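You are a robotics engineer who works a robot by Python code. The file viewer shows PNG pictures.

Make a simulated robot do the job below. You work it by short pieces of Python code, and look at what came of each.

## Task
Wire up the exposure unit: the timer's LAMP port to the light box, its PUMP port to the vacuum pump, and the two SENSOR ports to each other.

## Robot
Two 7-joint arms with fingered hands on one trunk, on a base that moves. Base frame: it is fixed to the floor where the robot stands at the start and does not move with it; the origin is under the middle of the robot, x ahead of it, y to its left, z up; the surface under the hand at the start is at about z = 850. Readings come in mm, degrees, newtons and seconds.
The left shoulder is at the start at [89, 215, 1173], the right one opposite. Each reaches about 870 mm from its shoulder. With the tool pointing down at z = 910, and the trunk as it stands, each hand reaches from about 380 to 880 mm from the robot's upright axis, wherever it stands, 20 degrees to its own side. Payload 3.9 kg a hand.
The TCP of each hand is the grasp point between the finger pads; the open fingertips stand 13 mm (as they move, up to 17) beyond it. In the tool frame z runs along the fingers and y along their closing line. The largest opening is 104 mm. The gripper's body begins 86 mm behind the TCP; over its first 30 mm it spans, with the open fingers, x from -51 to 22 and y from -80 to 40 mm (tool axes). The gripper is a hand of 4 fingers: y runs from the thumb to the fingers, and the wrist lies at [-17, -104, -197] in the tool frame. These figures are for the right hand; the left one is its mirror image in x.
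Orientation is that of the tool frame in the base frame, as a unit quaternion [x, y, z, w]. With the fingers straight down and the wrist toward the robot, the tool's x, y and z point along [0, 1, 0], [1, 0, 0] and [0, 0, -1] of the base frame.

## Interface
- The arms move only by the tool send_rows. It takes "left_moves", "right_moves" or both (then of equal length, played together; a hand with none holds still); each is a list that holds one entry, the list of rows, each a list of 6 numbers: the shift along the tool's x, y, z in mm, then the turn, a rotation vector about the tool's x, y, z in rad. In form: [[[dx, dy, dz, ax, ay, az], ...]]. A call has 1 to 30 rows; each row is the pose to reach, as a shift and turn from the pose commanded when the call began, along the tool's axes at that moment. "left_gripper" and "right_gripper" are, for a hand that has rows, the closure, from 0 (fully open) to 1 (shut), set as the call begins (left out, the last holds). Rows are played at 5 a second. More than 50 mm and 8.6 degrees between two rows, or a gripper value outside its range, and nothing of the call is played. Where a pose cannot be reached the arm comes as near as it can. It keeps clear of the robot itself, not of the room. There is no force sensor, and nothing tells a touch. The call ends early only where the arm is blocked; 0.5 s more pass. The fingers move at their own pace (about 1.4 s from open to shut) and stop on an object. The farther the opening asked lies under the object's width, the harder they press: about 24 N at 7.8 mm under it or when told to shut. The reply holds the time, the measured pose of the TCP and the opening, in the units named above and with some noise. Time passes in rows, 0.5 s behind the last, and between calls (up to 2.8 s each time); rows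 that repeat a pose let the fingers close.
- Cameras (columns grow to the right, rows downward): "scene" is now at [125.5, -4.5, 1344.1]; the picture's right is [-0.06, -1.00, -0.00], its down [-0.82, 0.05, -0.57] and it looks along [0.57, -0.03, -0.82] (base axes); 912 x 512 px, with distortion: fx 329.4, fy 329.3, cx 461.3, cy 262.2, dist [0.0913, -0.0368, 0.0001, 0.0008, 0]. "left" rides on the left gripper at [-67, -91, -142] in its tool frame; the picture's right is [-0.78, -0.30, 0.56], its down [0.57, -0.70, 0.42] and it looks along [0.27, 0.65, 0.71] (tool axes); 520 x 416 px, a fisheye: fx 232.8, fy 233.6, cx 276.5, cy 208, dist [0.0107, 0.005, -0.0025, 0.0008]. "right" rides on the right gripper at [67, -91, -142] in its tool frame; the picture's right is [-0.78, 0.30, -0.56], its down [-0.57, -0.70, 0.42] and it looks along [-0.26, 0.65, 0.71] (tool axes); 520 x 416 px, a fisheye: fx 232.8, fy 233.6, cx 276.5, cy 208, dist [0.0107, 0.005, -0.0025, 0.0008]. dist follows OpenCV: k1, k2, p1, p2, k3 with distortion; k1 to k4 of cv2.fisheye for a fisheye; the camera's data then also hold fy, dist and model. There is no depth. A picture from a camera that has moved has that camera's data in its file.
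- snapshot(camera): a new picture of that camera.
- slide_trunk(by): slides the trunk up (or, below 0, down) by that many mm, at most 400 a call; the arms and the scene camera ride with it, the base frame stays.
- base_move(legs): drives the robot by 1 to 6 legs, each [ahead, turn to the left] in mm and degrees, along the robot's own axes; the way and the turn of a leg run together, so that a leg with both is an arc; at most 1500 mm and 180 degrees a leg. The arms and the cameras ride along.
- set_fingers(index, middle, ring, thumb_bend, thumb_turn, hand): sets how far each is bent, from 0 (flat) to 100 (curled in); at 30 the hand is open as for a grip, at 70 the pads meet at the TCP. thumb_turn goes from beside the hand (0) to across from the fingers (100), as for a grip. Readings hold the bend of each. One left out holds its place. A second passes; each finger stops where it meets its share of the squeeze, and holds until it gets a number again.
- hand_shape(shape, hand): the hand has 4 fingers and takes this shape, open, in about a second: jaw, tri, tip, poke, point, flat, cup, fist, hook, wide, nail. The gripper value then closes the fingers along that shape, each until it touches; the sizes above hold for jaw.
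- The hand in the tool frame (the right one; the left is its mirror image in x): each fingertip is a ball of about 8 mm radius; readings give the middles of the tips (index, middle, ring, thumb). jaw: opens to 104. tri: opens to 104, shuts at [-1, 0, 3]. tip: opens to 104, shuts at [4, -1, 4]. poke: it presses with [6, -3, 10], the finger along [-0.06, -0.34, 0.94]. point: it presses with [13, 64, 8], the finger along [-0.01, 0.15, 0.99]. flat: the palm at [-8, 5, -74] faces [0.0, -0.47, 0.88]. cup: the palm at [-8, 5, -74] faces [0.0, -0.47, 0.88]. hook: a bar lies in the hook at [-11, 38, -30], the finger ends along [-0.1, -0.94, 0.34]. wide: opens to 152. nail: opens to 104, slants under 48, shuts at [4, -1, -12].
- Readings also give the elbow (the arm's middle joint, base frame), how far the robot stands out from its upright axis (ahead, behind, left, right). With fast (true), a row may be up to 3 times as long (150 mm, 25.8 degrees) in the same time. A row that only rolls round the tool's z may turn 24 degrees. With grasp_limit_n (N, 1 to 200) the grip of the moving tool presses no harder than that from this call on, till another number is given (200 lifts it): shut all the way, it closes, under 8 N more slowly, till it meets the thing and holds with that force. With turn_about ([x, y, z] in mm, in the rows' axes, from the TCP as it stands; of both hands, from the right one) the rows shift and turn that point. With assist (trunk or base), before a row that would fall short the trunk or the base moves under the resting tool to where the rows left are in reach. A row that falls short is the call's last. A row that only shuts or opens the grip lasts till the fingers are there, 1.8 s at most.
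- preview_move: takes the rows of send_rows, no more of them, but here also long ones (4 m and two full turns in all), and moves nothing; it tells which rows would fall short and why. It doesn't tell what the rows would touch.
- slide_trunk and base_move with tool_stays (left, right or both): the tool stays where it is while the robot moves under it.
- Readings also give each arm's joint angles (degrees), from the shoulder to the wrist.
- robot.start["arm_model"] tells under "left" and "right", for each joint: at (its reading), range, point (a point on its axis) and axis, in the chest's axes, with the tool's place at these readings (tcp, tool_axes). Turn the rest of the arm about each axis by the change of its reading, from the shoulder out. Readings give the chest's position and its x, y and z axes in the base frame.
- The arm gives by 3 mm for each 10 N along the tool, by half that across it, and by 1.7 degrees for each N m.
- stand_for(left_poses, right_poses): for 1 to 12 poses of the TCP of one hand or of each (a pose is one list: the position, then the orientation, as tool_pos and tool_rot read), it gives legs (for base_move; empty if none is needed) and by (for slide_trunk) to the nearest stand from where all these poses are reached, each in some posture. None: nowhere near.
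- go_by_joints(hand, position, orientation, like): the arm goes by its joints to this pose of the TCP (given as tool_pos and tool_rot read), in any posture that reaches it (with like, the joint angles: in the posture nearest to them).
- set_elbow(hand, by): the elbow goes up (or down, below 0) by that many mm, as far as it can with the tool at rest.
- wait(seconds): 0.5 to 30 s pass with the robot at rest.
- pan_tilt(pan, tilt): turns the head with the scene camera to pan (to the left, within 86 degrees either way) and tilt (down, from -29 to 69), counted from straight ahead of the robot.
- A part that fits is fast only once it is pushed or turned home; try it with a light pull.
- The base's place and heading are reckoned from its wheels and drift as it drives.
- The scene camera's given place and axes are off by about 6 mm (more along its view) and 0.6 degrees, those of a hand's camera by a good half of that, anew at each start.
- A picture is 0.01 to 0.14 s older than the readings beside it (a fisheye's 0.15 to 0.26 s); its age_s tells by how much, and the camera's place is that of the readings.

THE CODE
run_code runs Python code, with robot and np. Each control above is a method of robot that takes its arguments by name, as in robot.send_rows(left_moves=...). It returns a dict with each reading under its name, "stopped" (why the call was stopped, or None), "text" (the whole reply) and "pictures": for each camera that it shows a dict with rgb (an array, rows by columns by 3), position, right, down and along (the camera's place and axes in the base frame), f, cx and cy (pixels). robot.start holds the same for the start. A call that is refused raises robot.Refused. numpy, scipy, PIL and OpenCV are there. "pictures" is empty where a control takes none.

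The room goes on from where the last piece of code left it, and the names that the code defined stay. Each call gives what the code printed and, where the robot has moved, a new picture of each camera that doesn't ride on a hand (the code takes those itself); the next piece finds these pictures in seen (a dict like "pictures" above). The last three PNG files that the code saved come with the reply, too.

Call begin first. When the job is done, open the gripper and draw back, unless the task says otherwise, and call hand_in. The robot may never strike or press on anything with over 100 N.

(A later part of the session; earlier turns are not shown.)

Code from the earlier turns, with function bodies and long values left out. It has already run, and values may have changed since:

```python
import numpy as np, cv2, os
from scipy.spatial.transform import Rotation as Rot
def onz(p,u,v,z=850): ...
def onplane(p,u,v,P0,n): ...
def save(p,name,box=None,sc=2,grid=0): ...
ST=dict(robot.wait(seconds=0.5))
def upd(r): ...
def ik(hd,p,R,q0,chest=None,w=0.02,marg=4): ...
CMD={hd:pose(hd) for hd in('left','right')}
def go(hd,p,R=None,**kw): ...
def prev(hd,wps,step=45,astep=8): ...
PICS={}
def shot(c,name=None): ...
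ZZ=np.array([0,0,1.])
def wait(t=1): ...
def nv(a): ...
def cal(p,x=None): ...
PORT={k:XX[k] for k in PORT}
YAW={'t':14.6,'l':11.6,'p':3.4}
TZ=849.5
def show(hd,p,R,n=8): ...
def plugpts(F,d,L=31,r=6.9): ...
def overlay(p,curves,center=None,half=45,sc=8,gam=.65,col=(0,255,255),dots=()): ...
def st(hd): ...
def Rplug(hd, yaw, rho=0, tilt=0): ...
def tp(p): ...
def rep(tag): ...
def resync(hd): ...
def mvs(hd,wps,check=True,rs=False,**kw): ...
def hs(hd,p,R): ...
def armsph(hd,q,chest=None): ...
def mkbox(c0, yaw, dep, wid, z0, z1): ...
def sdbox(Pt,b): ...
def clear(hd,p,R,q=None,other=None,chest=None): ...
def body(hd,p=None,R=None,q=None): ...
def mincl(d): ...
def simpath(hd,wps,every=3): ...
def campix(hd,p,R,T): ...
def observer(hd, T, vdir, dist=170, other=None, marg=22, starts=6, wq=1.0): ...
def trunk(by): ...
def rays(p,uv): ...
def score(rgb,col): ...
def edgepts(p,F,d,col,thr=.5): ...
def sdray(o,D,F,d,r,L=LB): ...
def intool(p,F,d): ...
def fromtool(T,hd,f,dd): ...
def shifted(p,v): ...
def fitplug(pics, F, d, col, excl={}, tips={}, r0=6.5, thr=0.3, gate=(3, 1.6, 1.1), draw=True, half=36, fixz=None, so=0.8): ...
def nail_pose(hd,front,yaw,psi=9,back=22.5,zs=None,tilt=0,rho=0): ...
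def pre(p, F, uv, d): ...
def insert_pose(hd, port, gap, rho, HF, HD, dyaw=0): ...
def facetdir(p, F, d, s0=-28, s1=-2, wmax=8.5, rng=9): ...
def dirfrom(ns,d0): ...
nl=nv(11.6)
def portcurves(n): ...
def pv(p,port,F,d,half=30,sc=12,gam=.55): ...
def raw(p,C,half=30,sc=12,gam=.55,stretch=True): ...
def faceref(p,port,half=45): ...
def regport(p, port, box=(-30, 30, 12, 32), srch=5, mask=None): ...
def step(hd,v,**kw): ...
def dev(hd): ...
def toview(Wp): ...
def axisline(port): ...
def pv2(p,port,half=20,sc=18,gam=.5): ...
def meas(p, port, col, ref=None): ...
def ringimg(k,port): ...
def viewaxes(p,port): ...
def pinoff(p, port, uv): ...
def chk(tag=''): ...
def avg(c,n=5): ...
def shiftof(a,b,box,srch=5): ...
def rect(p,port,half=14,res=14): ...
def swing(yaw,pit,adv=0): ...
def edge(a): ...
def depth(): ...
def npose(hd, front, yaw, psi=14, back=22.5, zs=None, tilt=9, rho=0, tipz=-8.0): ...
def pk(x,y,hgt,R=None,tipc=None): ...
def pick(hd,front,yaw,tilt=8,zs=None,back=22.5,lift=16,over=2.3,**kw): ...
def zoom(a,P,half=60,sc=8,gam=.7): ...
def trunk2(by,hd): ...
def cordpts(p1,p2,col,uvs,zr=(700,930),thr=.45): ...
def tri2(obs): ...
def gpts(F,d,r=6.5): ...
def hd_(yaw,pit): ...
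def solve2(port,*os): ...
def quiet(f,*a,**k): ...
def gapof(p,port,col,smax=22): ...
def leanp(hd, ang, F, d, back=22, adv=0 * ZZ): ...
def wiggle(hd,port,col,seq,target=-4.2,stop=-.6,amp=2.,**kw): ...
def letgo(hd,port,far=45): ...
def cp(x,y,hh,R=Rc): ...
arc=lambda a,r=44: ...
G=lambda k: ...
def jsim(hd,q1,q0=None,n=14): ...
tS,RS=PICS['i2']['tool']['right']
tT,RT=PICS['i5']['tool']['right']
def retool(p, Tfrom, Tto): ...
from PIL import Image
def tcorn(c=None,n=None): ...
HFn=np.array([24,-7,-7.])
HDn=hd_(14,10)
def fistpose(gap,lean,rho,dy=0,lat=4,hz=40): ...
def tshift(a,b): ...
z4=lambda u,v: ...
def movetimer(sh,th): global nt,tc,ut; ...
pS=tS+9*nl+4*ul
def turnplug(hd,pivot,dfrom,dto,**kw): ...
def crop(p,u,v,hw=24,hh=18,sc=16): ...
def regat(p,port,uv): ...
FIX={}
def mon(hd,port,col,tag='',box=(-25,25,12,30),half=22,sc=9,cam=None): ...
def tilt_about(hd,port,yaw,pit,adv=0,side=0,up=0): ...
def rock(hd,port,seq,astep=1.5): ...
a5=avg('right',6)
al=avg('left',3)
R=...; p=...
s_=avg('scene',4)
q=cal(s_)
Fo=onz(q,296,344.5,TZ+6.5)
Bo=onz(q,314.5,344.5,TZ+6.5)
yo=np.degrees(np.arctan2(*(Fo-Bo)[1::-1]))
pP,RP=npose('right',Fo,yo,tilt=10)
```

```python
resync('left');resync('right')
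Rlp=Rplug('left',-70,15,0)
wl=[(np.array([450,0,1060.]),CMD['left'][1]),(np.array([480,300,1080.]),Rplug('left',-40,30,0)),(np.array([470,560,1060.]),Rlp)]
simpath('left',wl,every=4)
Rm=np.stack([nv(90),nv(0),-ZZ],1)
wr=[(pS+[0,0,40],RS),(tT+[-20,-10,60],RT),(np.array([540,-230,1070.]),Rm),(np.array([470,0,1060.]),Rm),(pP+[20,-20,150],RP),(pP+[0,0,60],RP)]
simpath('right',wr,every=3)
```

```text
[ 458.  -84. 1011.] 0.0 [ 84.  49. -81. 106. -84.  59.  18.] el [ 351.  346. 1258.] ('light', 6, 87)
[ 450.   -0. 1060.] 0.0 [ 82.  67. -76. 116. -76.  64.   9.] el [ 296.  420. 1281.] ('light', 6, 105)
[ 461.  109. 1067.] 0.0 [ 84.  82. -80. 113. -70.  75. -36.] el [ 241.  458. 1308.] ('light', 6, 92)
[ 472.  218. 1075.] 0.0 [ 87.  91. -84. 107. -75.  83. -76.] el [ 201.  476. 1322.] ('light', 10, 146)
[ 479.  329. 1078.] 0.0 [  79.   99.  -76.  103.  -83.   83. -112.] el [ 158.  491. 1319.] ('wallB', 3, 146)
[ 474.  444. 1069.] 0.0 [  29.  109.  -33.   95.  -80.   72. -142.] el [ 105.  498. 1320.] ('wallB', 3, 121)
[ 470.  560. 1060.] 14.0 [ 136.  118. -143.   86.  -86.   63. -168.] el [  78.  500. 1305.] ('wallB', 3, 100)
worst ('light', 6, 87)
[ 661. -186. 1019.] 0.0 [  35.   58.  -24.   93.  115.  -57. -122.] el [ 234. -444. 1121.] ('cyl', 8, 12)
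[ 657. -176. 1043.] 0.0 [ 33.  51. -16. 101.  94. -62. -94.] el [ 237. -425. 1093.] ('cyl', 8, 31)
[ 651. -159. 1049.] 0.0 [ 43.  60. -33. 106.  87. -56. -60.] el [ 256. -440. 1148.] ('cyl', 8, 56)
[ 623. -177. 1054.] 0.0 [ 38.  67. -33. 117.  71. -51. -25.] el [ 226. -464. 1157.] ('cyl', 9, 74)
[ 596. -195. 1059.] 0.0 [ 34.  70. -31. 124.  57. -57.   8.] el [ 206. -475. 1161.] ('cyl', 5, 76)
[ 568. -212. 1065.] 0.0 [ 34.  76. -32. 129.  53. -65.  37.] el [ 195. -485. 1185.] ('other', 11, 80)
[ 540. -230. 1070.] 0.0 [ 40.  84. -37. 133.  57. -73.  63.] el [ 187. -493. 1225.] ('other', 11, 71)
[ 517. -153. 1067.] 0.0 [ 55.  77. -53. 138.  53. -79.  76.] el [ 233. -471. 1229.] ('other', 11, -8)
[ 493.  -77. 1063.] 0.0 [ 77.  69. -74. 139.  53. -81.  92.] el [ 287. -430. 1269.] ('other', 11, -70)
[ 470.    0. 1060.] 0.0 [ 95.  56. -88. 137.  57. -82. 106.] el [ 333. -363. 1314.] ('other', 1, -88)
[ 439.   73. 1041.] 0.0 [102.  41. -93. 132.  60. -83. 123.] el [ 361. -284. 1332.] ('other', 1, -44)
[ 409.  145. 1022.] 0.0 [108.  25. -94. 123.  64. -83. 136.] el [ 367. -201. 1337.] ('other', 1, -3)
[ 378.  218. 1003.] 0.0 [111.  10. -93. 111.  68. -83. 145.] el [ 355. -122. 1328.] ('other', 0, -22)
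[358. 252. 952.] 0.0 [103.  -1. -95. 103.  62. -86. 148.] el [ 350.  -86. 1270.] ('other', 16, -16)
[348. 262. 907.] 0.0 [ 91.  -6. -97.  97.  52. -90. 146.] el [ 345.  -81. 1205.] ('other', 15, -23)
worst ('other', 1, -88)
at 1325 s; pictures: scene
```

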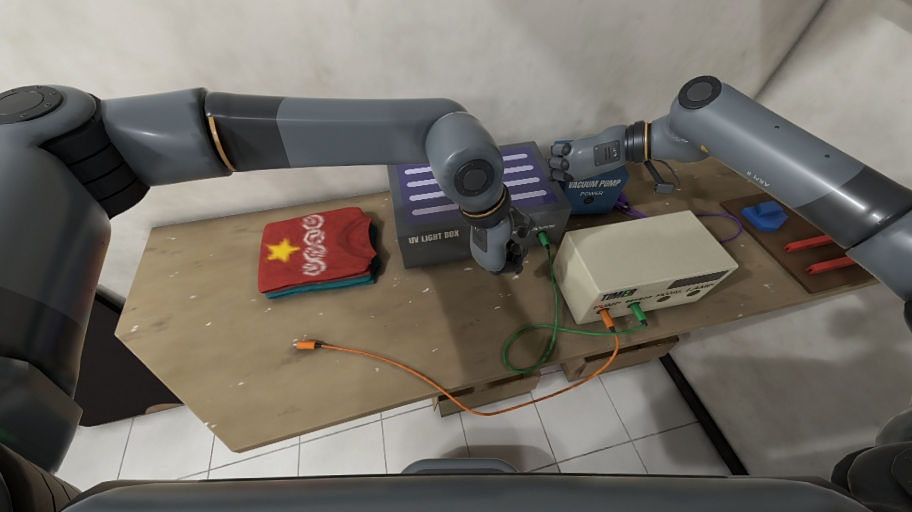

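```python
wl=[(np.array([450,0,1060.]),CMD['left'][1]),(np.array([480,300,1080.]),Rplug('left',10,35,0)),(np.array([450,560,1060.]),Rplug('left',0,25,0))]
w_=simpath('left',wl,every=6)
mvs('left',wl,step=40,astep=7)
wr=[(pS+[0,0,40],RS),(tT+[-20,-10,60],RT),(np.array([570,-200,1070.]),Rm),(np.array([530,0,1050.]),Rm),(pP+[60,-50,140],RP),(pP+[0,0,60],RP)]
simpath('right',wr,every=4);prev('right',wr+[(pP,RP)])
```

```text
[ 458.  -84. 1011.] 0.0 [ 84.  49. -81. 106. -84.  59.  18.] el [ 351.  346. 1258.] ('light', 6, 87)
[ 455.   55. 1064.] 0.0 [ 82.  76. -76. 117. -72.  68.  -3.] el [ 266.  445. 1293.] ('light', 6, 97)
[ 472.  218. 1075.] 0.0 [ 83.  94. -80. 111. -72.  82. -39.] el [ 186.  482. 1318.] ('light', 10, 147)
[ 470.  387. 1073.] 0.0 [ 66. 106. -67. 101. -79.  87. -72.] el [ 124.  497. 1320.] ('wallB', 11, 125)
[ 450.  560. 1060.] 0.0 [  16.  112.  -29.   81.  -78.   79. -103.] el [  98.  495. 1329.] ('wallB', 11, 108)
worst ('light', 6, 87)
left at [ 450.6  562.5 1056.7] err [ 0.6  2.5 -3.3] 0.44 w 21.8 q [  60.4  111.7  -72.7   82.6  -80.7   79.  -103.1] el [96.0, 497.6, 1326.7]
[ 661. -186. 1019.] 0.0 [  35.   58.  -24.   94.  115.  -57. -122.] el [ 234. -444. 1121.] ('cyl', 8, 12)
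[ 655. -171. 1045.] 0.0 [ 35.  54. -21. 103.  91. -59. -83.] el [ 241. -433. 1109.] ('cyl', 8, 39)
[ 638. -166. 1052.] 0.0 [ 42.  65. -35. 112.  77. -51. -36.] el [ 241. -455. 1159.] ('cyl', 9, 68)
[ 611. -180. 1059.] 0.0 [ 40.  70. -38. 121.  57. -55.  11.] el [ 225. -468. 1172.] ('cyl', 5, 77)
[ 584. -193. 1066.] 0.0 [ 51.  77. -49. 126.  53. -65.  51.] el [ 225. -475. 1220.] ('cyl', 5, 78)
[ 559. -143. 1064.] 0.0 [ 70.  75. -68. 130.  55. -73.  77.] el [ 260. -453. 1259.] ('light', 10, 89)
[ 536.  -29. 1053.] 0.0 [ 87.  58. -84. 127.  54. -77.  94.] el [ 328. -380. 1287.] ('light', 10, 77)
[ 489.   71. 1029.] 0.0 [ 96.  41. -92. 123.  56. -81. 116.] el [ 366. -291. 1303.] ('light', 10, 55)
[ 435.  165. 1001.] 0.0 [102.  21. -94. 115.  60. -83. 135.] el [ 375. -189. 1303.] ('light', 5, 63)
[378. 237. 947.] 0.0 [ 99.   3. -95. 104.  58. -87. 146.] el [ 360. -107. 1255.] ('shirt', 6, 77)
[348. 262. 907.] 0.0 [ 91.  -6. -97.  97.  52. -90. 146.] el [ 345.  -81. 1205.] ('table', 10, 43)
worst ('cyl', 8, 12)
every row is in reach
right fingertips at the last pose, as now bent (base frame): [[347.0, 261.0, 901.0], [340.0, 243.0, 899.0], [332.0, 225.0, 901.0], [370.0, 274.0, 867.0]]
at 1329 s; pictures: scene
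```

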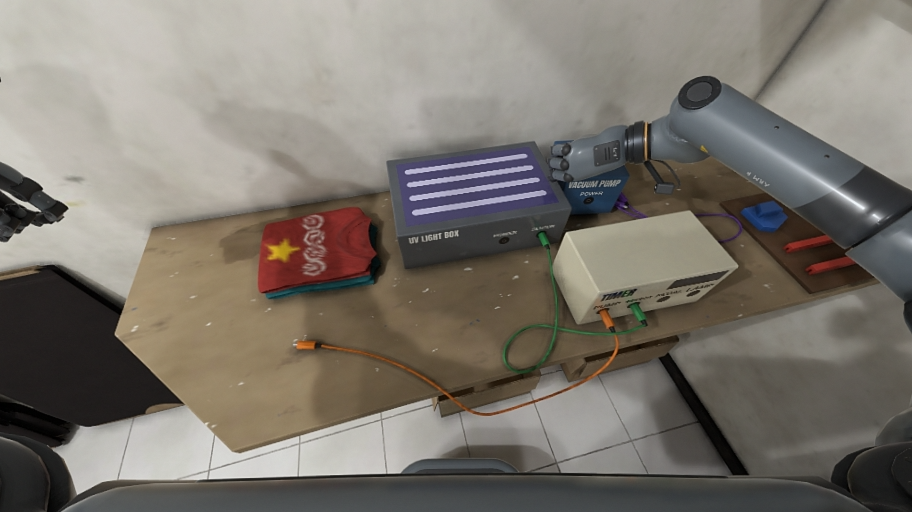

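```python
resync('right')
mvs('right',wr[:5],step=35,astep=7)
upd(robot.hand_shape(shape='nail',hand='right'))
go('right',pP+[0,0,50],RP,step=20,grip=.77,hold=4,grasp_limit_n=20);wait(.8);st('right')
a1=avg('right',4);save(a1,'r.png')
Image.fromarray(overlay(a1,plugpts(Fo,nv(yo)),center=Fo-15*nv(yo),half=40,sc=10)).save('a.png')
```

```text
right at [408.4 212.8 987. ] err [0.7 0.7 0.1] 0.5 w 0.1 q [  82.8    7.9  -83.3  106.    46.1 -100.   131.6] el [368.8, -155.7, 1195.7]
right at [347.6 261.  896.6] err [-0.1 -1.1 -0.3] 0.07 w 23.4 q [ 82.6  -6.7 -95.3  94.9  44.7 -94.1 142.5] el [340.6, -88.2, 1166.8]
right [347.8 260.9 896.7] w 24.8 [[9.0, 19.3, -11.4], [-11.2, -3.8, -45.4], [-29.7, -6.8, -54.4], [0.3, -21.2, -12.5]] [72.0, 93.0, 95.0, 50.0, 100.0]
at 1342 s; pictures: scene, r.png, a.png
```

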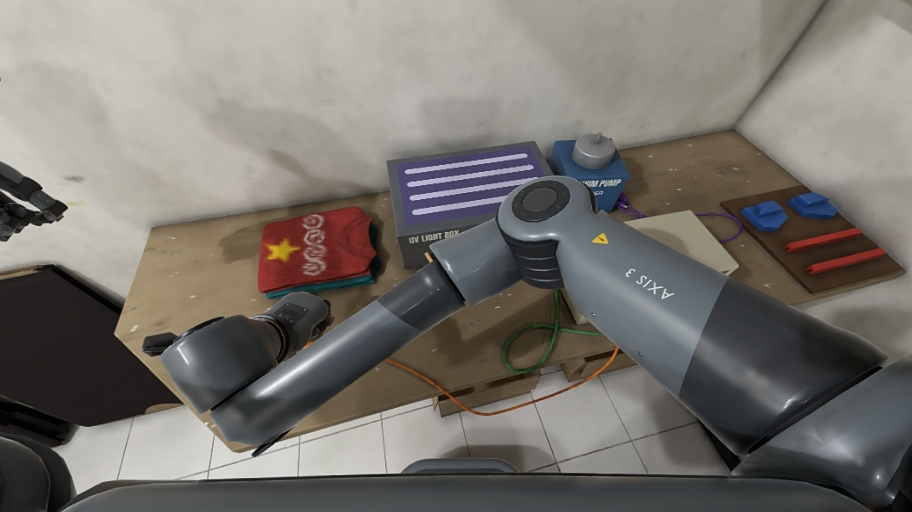

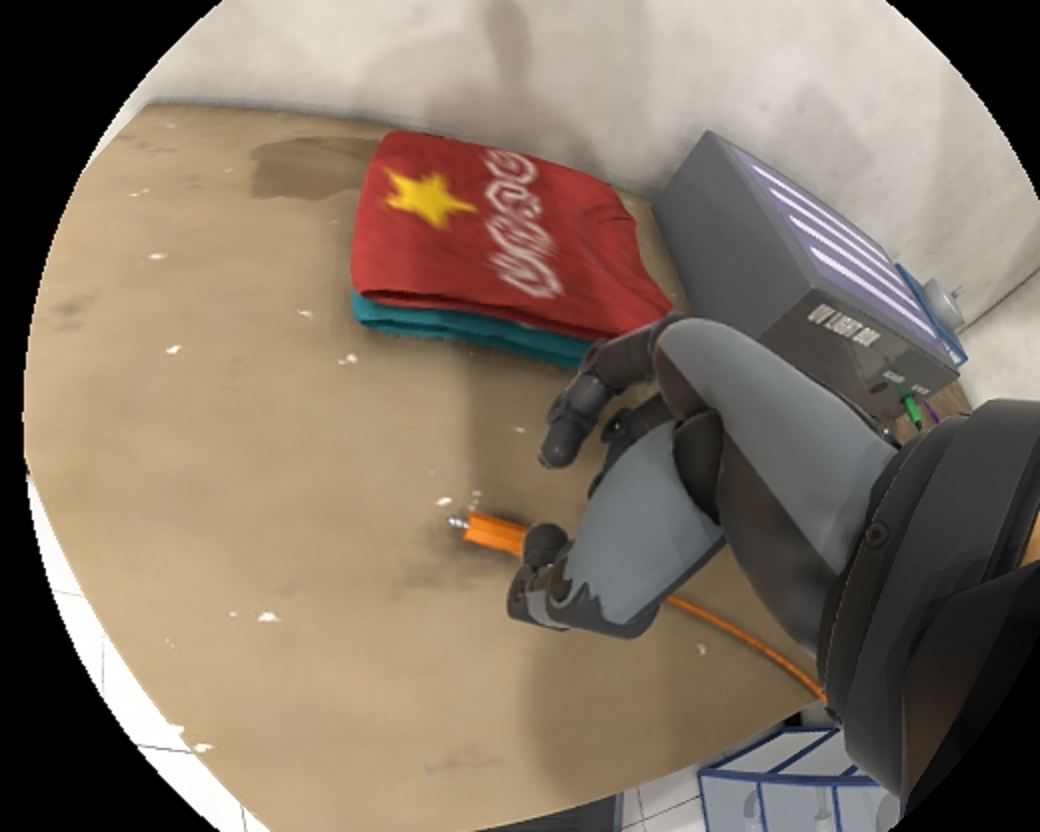

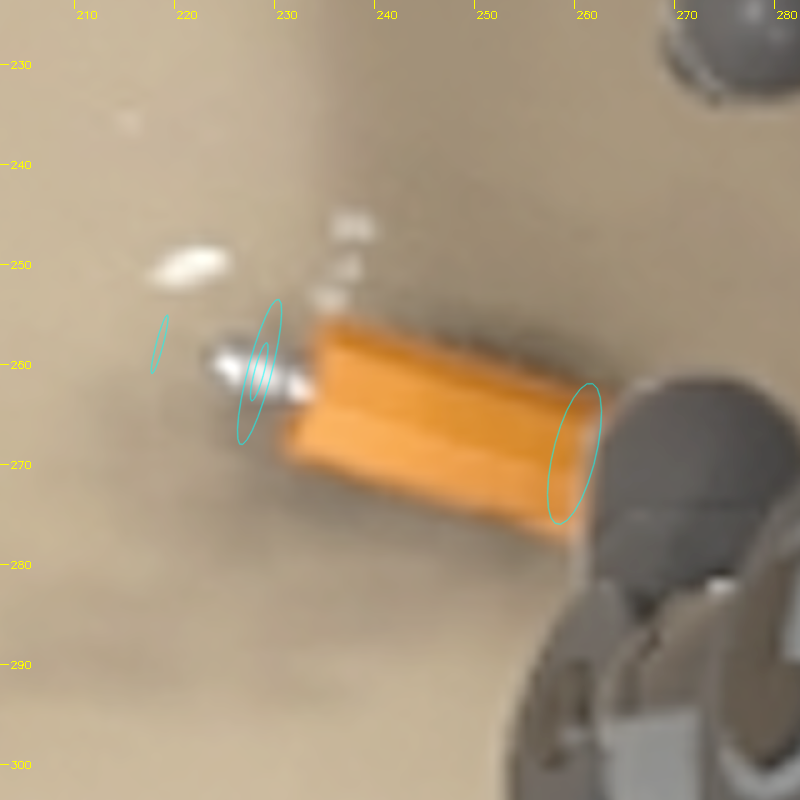

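```python
q=cal(a1);F2=onz(q,232.8,262.3,TZ+6.5);B2=onz(q,258,269.6,TZ+6.5);y2=np.degrees(np.arctan2(*(F2-B2)[1::-1]));print(F2,B2,y2)
yo=(yo+y2)/2;Fo=F2
pP,RP=npose('right',Fo,yo,tilt=11)
go('right',pP+[0,0,20],RP,step=8);wait(.8)
a1=avg('right',4)
Image.fromarray(overlay(a1,plugpts(Fo,nv(yo)),center=Fo-15*nv(yo),half=40,sc=10)).save('a.png')
```

```text
[348.1 283.2 856. ] [346.8 258.2 856. ] 86.96412037264359
right at [347.4 258.3 866.2] err [ 0.6  0.3 -0.6] 0.18 w 24.8 q [ 80.8  -7.4 -99.1  93.1  43.  -91.1 145.3] el [338.6, -91.3, 1153.7]
at 1344 s; pictures: scene, a.png
```

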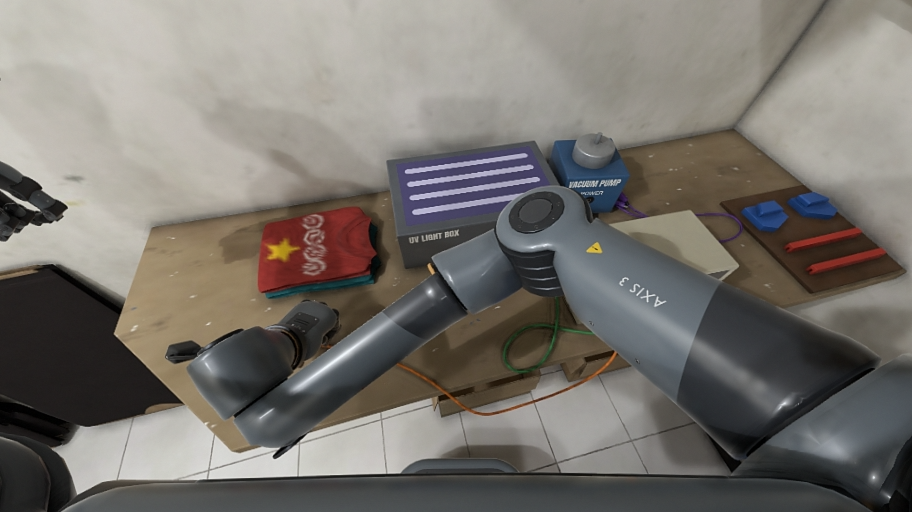

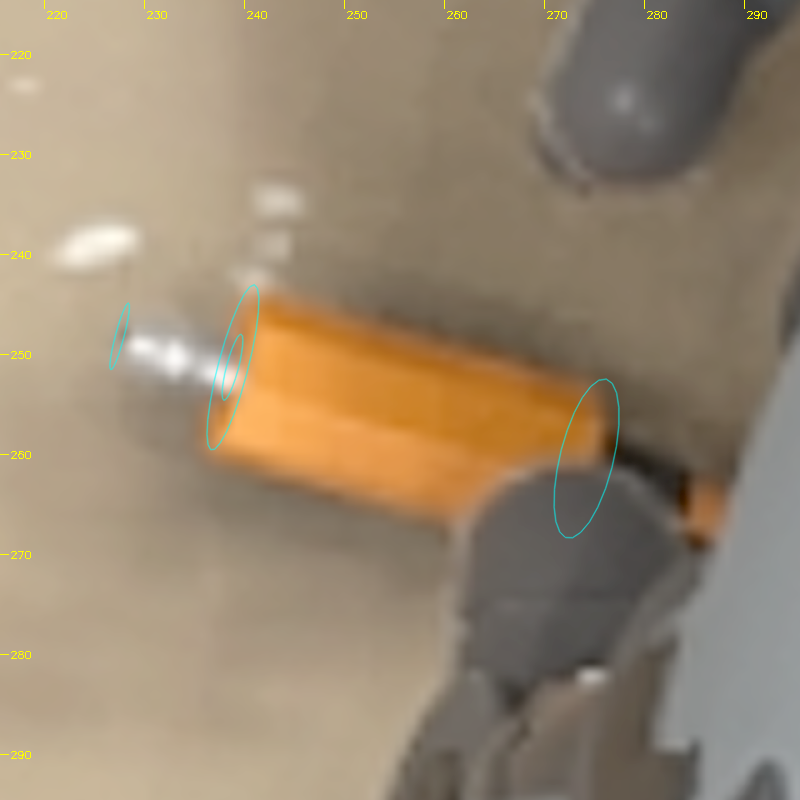

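```python
pick('right',Fo,yo,tilt=11,back=22.5,lift=18)
go('right',CMD['right'][0],hold=4,grip=1.0,grasp_limit_n=12,verbose=False);wait(.8);st('right')
a1=avg('right',5);F,d=fromtool(tp(a1),'right',HFn,HDn)
Image.fromarray(overlay(a1,plugpts(F,d),center=F-15*d,half=40,sc=10)).save('a.png');save(a1,'r.png')
```

```text
hover err [ 0.4 -0.9 -1.1]
down [346.7 257.1 845.6] [ 0.3 -1.4  0.8]
right [346.4 257.5 845.2] w 9.7 [[7.7, 9.8, -11.8], [-10.8, -2.5, -54.5], [-29.5, -5.7, -63.0], [-0.2, -15.1, -13.9]] [75.0, 99.0, 100.0, 50.0, 100.0]
right [348.6 258.  862.3] w 8.6 [[7.7, 9.8, -11.8], [-10.8, -3.5, -52.1], [-30.3, -4.2, -60.5], [1.2, -16.0, -13.5]] [74.0, 97.0, 100.0, 50.0, 100.0]
right [348.3 258.1 862.1] w 8.7 [[7.8, 9.8, -11.5], [-11.1, -2.3, -56.3], [-30.3, -4.5, -63.5], [0.1, -15.1, -13.7]] [75.0, 100.0, 100.0, 50.0, 100.0]
at 1353 s; pictures: scene, a.png, r.png
```

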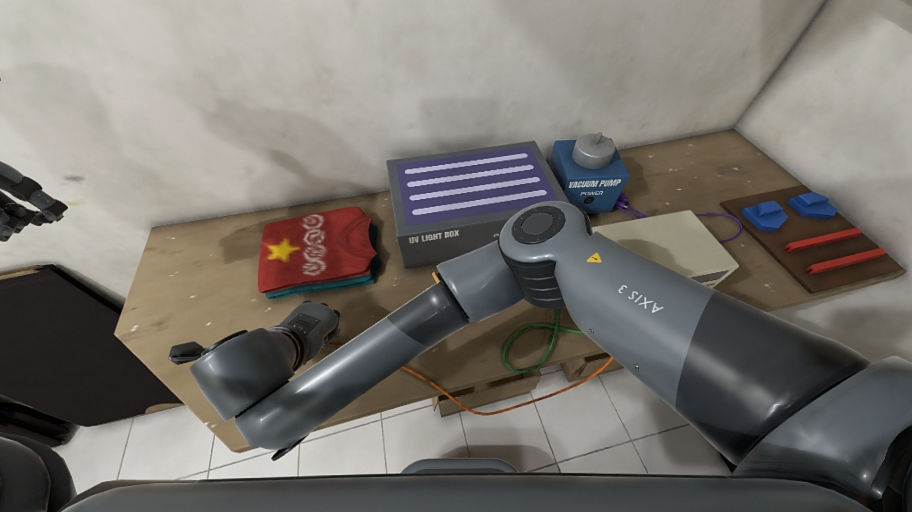

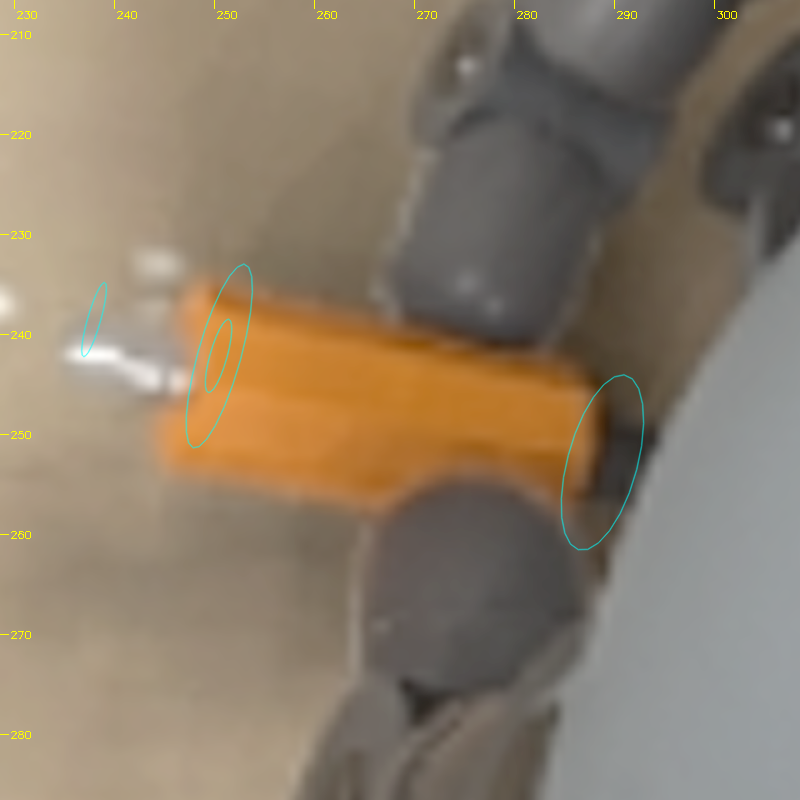

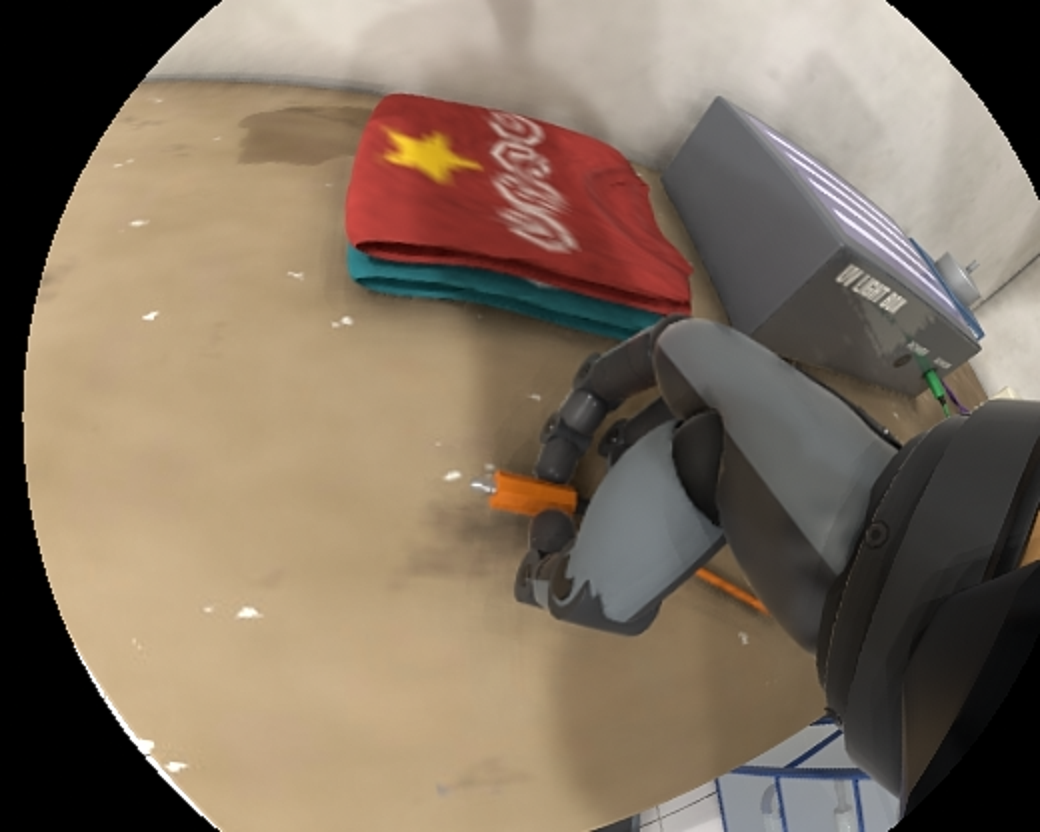

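```python
T_=tp(a1);q=cal(a1)
nz=T_[1]@np.array([-np.sin(np.radians(11)),0,np.cos(np.radians(11))]);P0=T_[0]+T_[1]@np.array([24,-7,-7.])
Fw=onplane(q,246.7,243.7,P0,nz);Bw=onplane(q,286,250.8,P0,nz);dw=(Fw-Bw)/np.linalg.norm(Fw-Bw);print(np.linalg.norm(Fw-Bw))
HF2,HD2=intool(a1,Fw,dw)
pI,RI=insert_pose('right','pPOW',22,57,HF2,HD2);npp=nv(YAW['p']);upp=nv(YAW['p']+90)
for g in(0,22):
    c=clear('right',pI+g*npp,RI);print({k:(int(v.argmin()),round(float(v.min()),1)) for k,v in c.items() if v.min()<30})
resync('right')
Rmid=insert_pose('right','pPOW',22,35,HF2,HD2,dyaw=45)[1]
wr=[(np.array([365,225,950.]),CMD['right'][1]),(np.array([470,60,1040.]),Rplug('right',70,15,8)),(np.array([560,-150,1070.]),Rmid),(pI+[-10,0,170],RI),(pI+[-5,0,100],RI),(pI,RI)]
simpath('right',wr,every=3);prev('right',wr)
```

```text
31.151100581384906
in tool F [25.87 -9.61 -6.64] yaw to thumb 19.5 pitch down 10.4
{'timer': (3, 3.7), 'pump': (7, 20.5), 'cyl': (11, 21.4), 'table': (4, 8.6)}
{'timer': (3, 25.4), 'pump': (7, -1.5), 'cyl': (11, 20.8), 'table': (4, 8.6)}
[353. 249. 884.] 0.0 [ 80.  -5. -96.  97.  42. -94. 144.] el [ 343. -103. 1156.] ('table', 10, 20)
[365. 225. 950.] 0.0 [ 99.   4. -95. 108.  58. -88. 149.] el [ 363. -115. 1259.] ('table', 10, 86)
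[404. 163. 984.] 0.0 [100.  21. -93. 118.  63. -84. 143.] el [ 377. -191. 1289.] ('light', 4, 65)
[ 444.  101. 1018.] 0.0 [100.  36. -91. 123.  70. -80. 134.] el [ 369. -264. 1315.] ('light', 6, 59)
[ 481.   34. 1044.] 0.0 [101.  49. -90. 123.  80. -77. 125.] el [ 346. -323. 1333.] ('light', 10, 70)
[ 515.  -45. 1055.] 0.0 [100.  60. -90. 118.  93. -78. 122.] el [ 320. -369. 1339.] ('light', 10, 75)
[ 549. -124. 1066.] 0.0 [ 99.  66. -90. 108. 104. -82. 118.] el [ 300. -395. 1338.] ('light', 10, 82)
[ 572. -188. 1068.] 0.0 [ 93.  72. -86. 100. 112. -84. 121.] el [ 282. -422. 1322.] ('light', 6, 81)
[ 591. -244. 1064.] 0.0 [ 84.  77. -79.  93. 118. -83. 127.] el [ 261. -446. 1301.] ('timer', 4, 73)
[ 605. -281. 1038.] 0.0 [ 74.  78. -72.  88. 120. -81. 131.] el [ 252. -457. 1275.] ('timer', 4, 45)
[ 610. -281.  967.] 0.0 [ 64.  73. -68.  85. 114. -77. 129.] el [ 261. -454. 1235.] ('timer', 3, 7)
[ 614. -281.  892.] 0.0 [ 55.  65. -64.  78. 107. -74. 125.] el [ 269. -442. 1187.] ('timer', 3, 4)
worst ('timer', 3, 1)
every row is in reach
right fingertips at the last pose, as now bent (base frame): [[617.0, -296.0, 887.0], [598.0, -322.0, 924.0], [579.0, -322.0, 933.0], [617.0, -283.0, 909.0]]
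at 1354 s; pictures: scene
```

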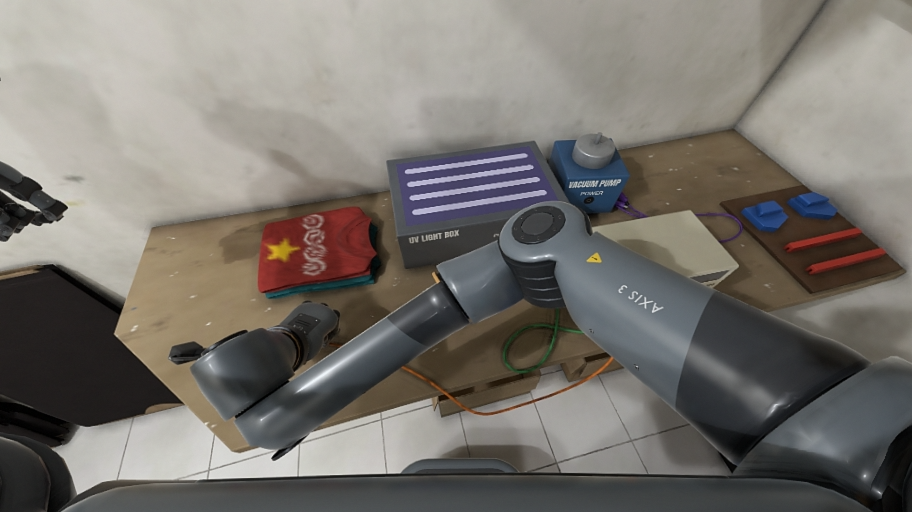

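```python
mvs('right',wr[:2],step=18,astep=4);wait(.8);sa=shot('scene')
mvs('right',wr[2:3],step=18,astep=4);wait(.8);st('right')
save(sa,'s1.png',(330,130,780,470),3);save(shot('scene'),'s2.png',(330,130,780,470),3);save(shot('right'),'r.png')
```

```text
right at [ 468.2   60.7 1038.1] err [-1.8  0.7 -1.9] 0.14 w 8.7 q [ 80.1  40.2 -72.3 122.3  64.7 -93.7 120.3] el [366.8, -313.4, 1233.0]
right at [ 558.6 -149.8 1069.6] err [-1.4  0.2 -0.4] 0.52 w 7.7 q [  72.2   61.9  -57.4  103.8   93.1 -100.9  119.9] el [308.1, -410.3, 1245.0]
right [ 558.5 -149.6 1069.6] w 7.7 [[8.1, 9.4, -12.4], [-11.1, -2.3, -56.3], [-29.9, -3.7, -63.8], [0.4, -14.9, -12.3]] [75.0, 100.0, 100.0, 50.0, 100.0]
at 1363 s; pictures: scene, s1.png, s2.png, r.png
```

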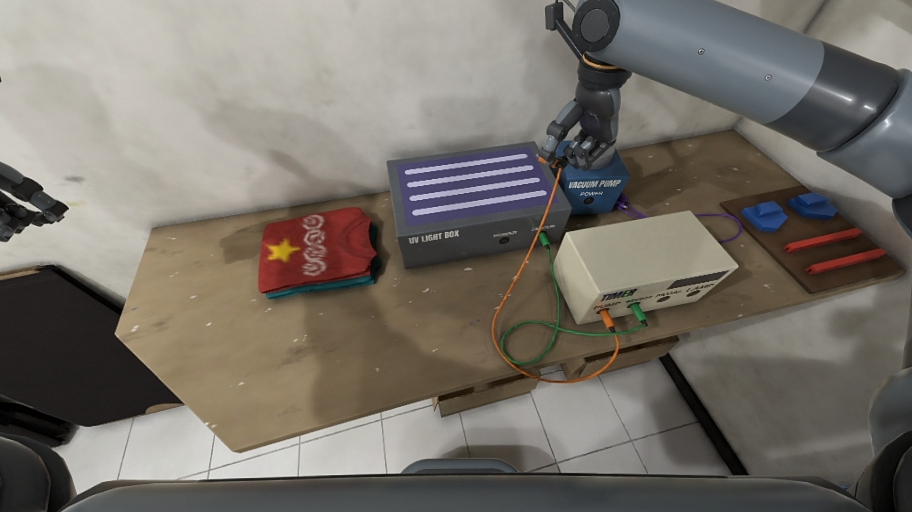

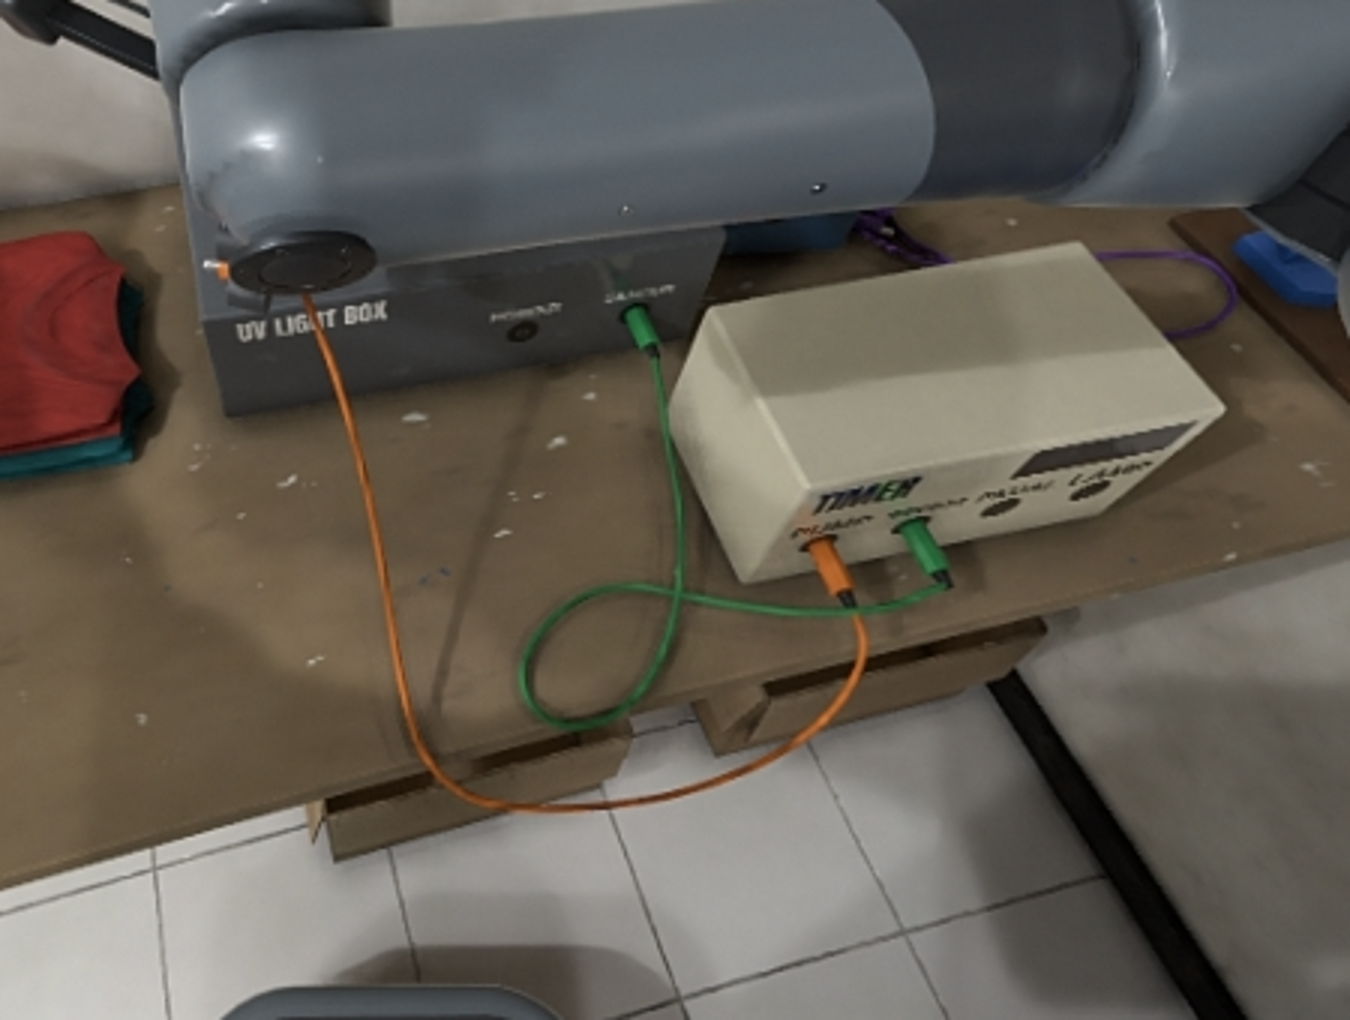

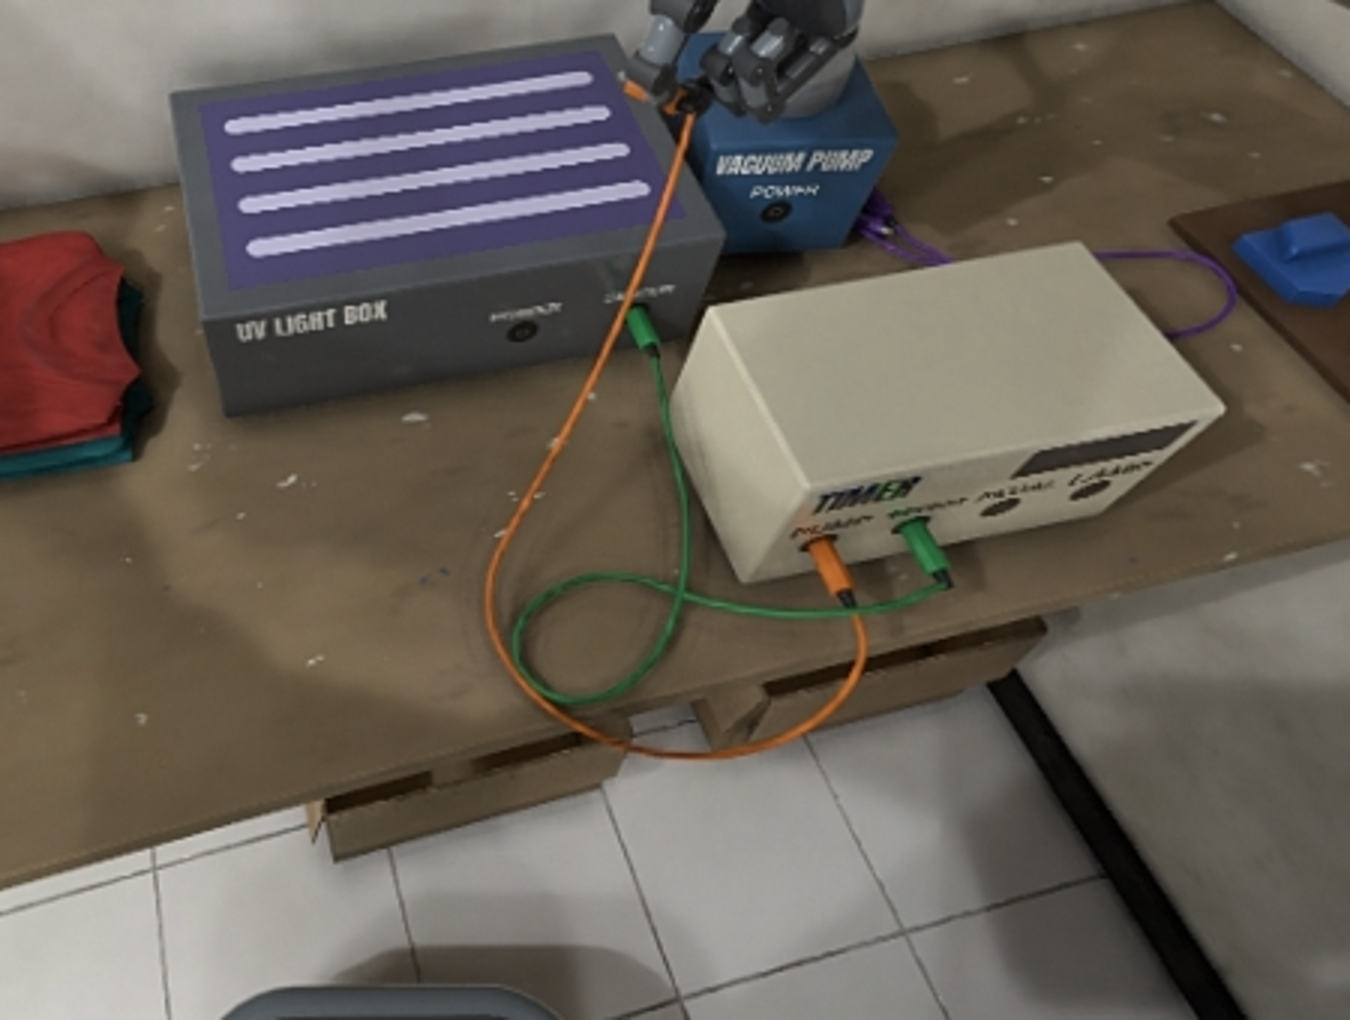

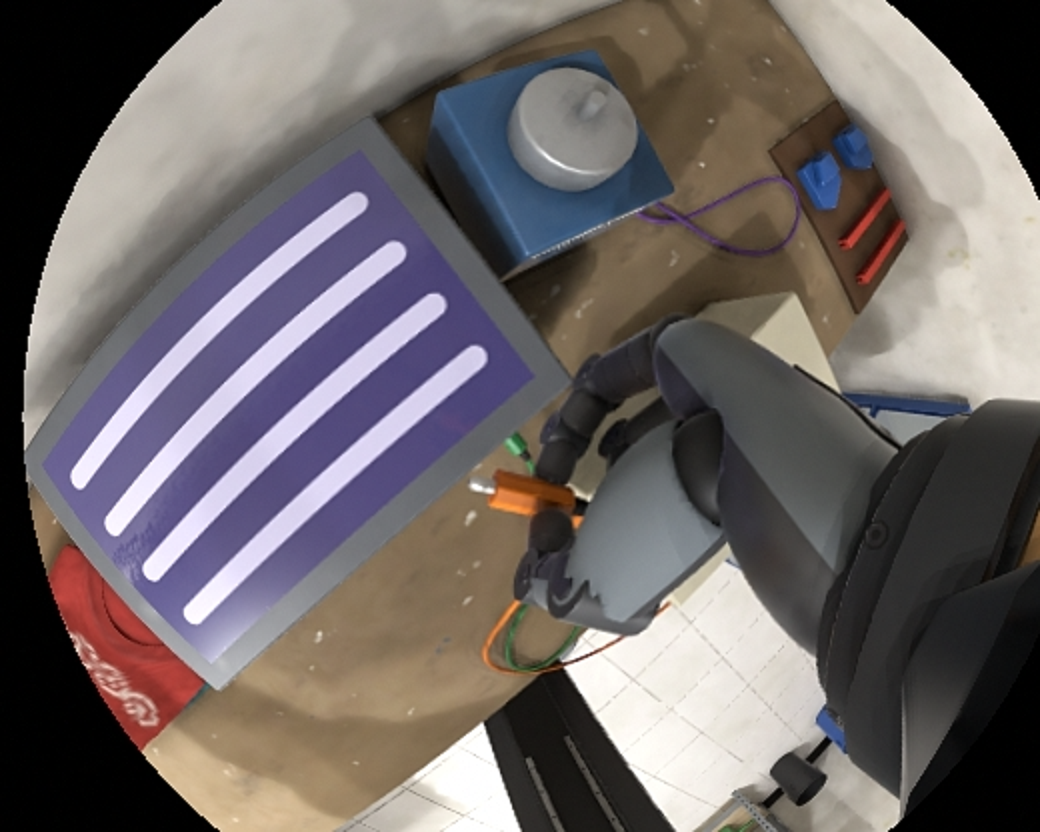

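```python
w2_=[(np.array([545,-250,1130.]),insert_pose('right','pPOW',22,48,HF2,HD2,dyaw=20)[1]),(np.array([590,-320,1130.]),RI),(pI+[-3,-10,150],RI)]
w_=simpath('right',w2_,every=4)
mvs('right',w2_,step=15,astep=4);wait(.8);st('right')
save(shot('scene'),'s2.png',(400,100,800,420),3);save(shot('right'),'r.png')
```

```text
[ 556. -175. 1085.] 0.0 [ 94.  72. -84. 104. 109. -87. 119.] el [ 281. -419. 1328.] ('shelf', 15, 100)
[ 560. -273. 1130.] 0.0 [ 94.  85. -83.  95. 124. -90. 125.] el [ 229. -456. 1335.] ('shelf', 15, 77)
[ 600. -306. 1086.] 0.0 [ 80.  81. -75.  86. 124. -86. 128.] el [ 241. -459. 1299.] ('shelf', 0, 61)
[ 611. -291. 1042.] 0.0 [ 74.  77. -72.  85. 120. -82. 129.] el [ 255. -454. 1276.] ('timer', 4, 49)
worst ('shelf', 0, 26)
right at [ 612.1 -287.9 1041.3] err [ 1.4  3.5 -0.4] 0.18 w 7.8 q [ 60.2  73.1 -51.3  85.3 110.3 -89.4 132.9] el [254.8, -458.7, 1229.5]
right [ 612.3 -288.  1041.3] w 7.8 [[8.1, 9.4, -12.4], [-11.1, -2.3, -56.3], [-29.9, -3.7, -63.8], [0.4, -14.9, -12.3]] [75.0, 100.0, 100.0, 50.0, 100.0]
at 1369 s; pictures: scene, s2.png, r.png
```

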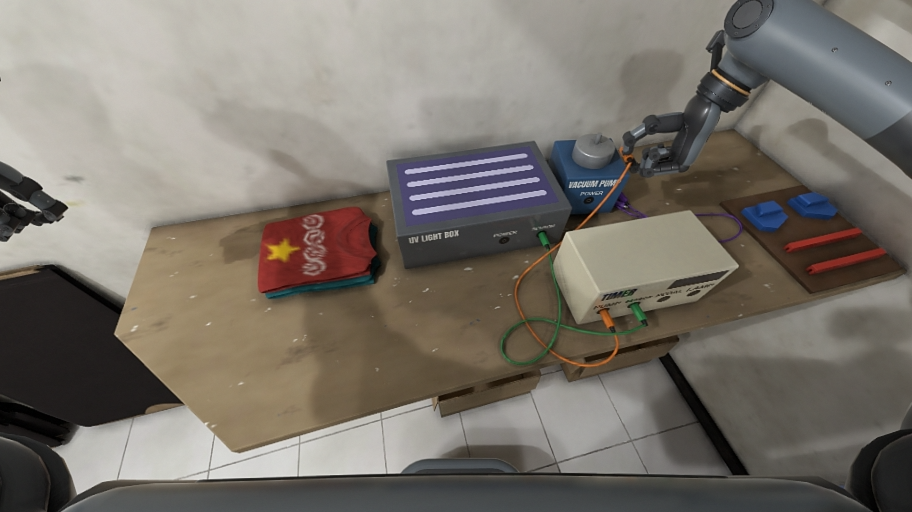

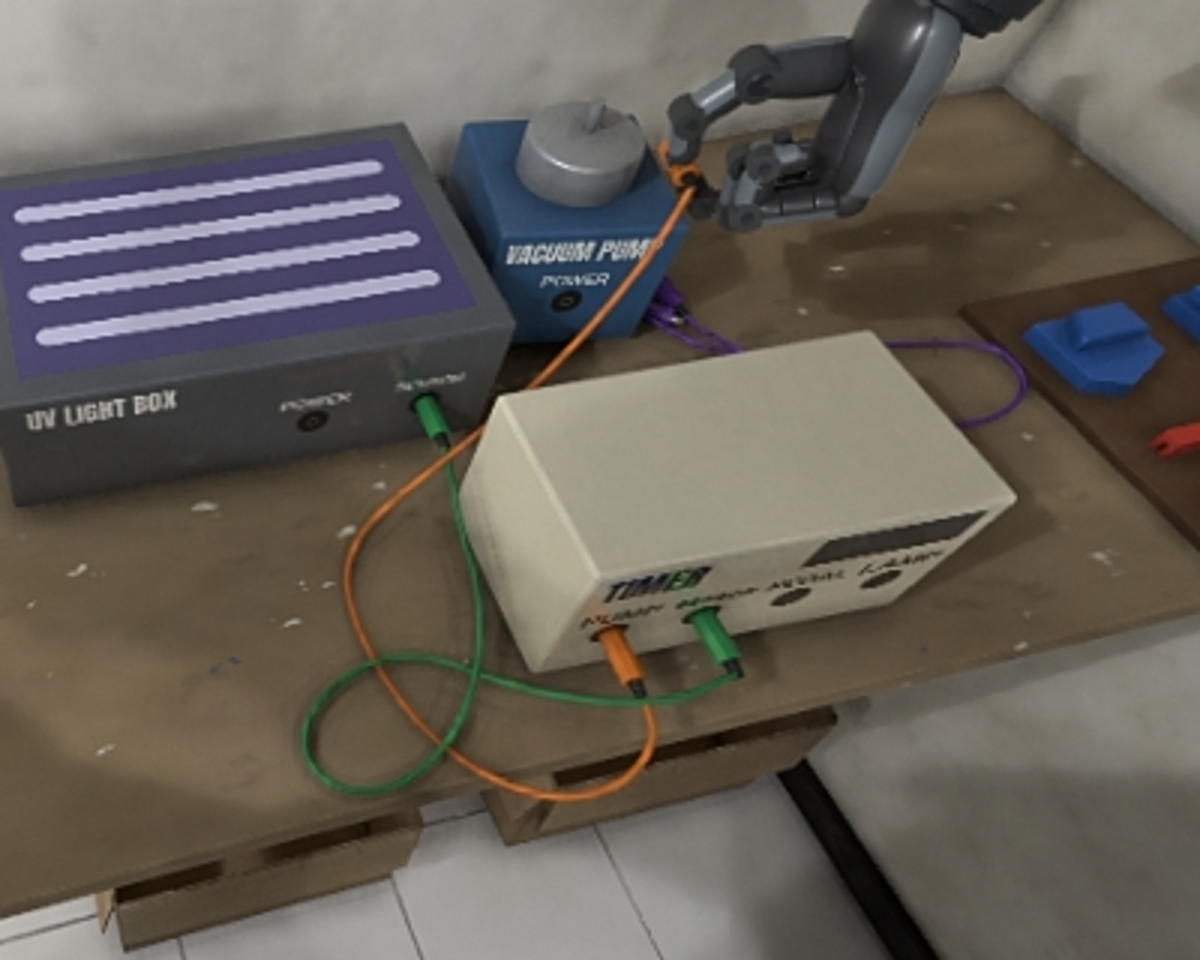

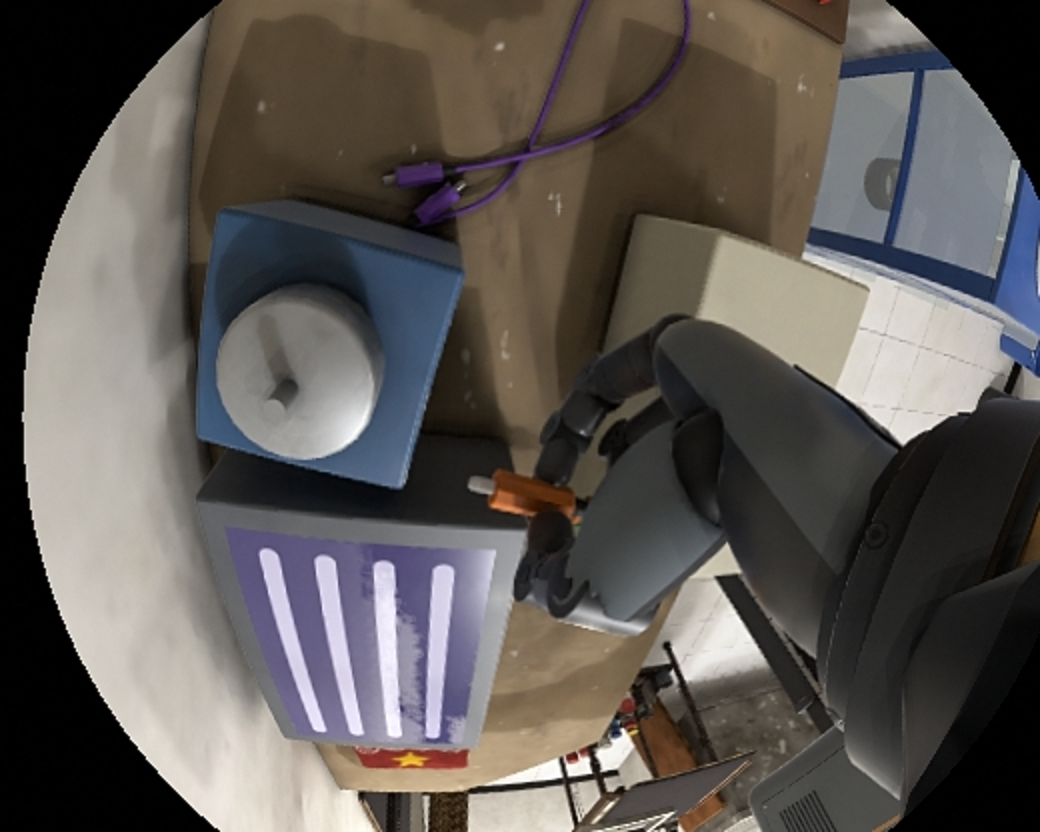

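```python
PICS['purpleA']=avg('right',4)
pI,RI=insert_pose('right','pPOW',17,57,HF2,HD2)
qI=ik('right',pI,RI,np.array([52,64,-55,76,102,-80,127.]))[0];oth=body('right',pI,RI,qI)
Tt=PORT['pPOW']-8*npp
def vd(el,back,side=1,port='pPOW'):
    n=nv(YAW[port[0]]);u=nv(YAW[port[0]]+90)*side;e,b=np.radians([el,back]);return np.cos(b)*(np.cos(e)*u+np.sin(e)*ZZ)-np.sin(b)*n
oS=observer('left',Tt,vd(38,14),dist=180,other=oth,wq=.3)
oT=observer('left',Tt,vd(78,10),dist=170,other=oth,wq=.3)
```

```text
10.5 [ 76.  14. -86.  60. -18.  34. -23.] tcp [ 559. -305. 1024.] uv [453. 178.] dist 212 [-0.28  0.76  0.59] ('other', 10, 21)
24.8 [  96.   13. -104.   43. -132.    1. -140.] tcp [ 751. -180. 1001.] uv [450. 146.] dist 229 [-0.31  0.75  0.59] ('cyl', 4, 20)
25.0 [  95.   13. -102.   44. -140.    2. -134.] tcp [ 751. -180. 1002.] uv [451. 147.] dist 229 [-0.31  0.75  0.59] ('cyl', 4, 20)
34.3 [  92.   -8.  -67.   13. -127.   48. -136.] tcp [ 724. -194.  993.] uv [443. 282.] dist 229 [-0.22  0.19  0.96] ('light', 9, 20)
34.3 [  92.   -8.  -66.   13. -127.   48. -136.] tcp [ 724. -194.  993.] uv [443. 282.] dist 229 [-0.22  0.19  0.96] ('light', 9, 20)
34.3 [  92.   -8.  -67.   13. -127.   48. -136.] tcp [ 724. -194.  993.] uv [443. 282.] dist 229 [-0.22  0.19  0.96] ('light', 9, 20)
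at 1369 s; pictures: none, as the robot has not moved
```

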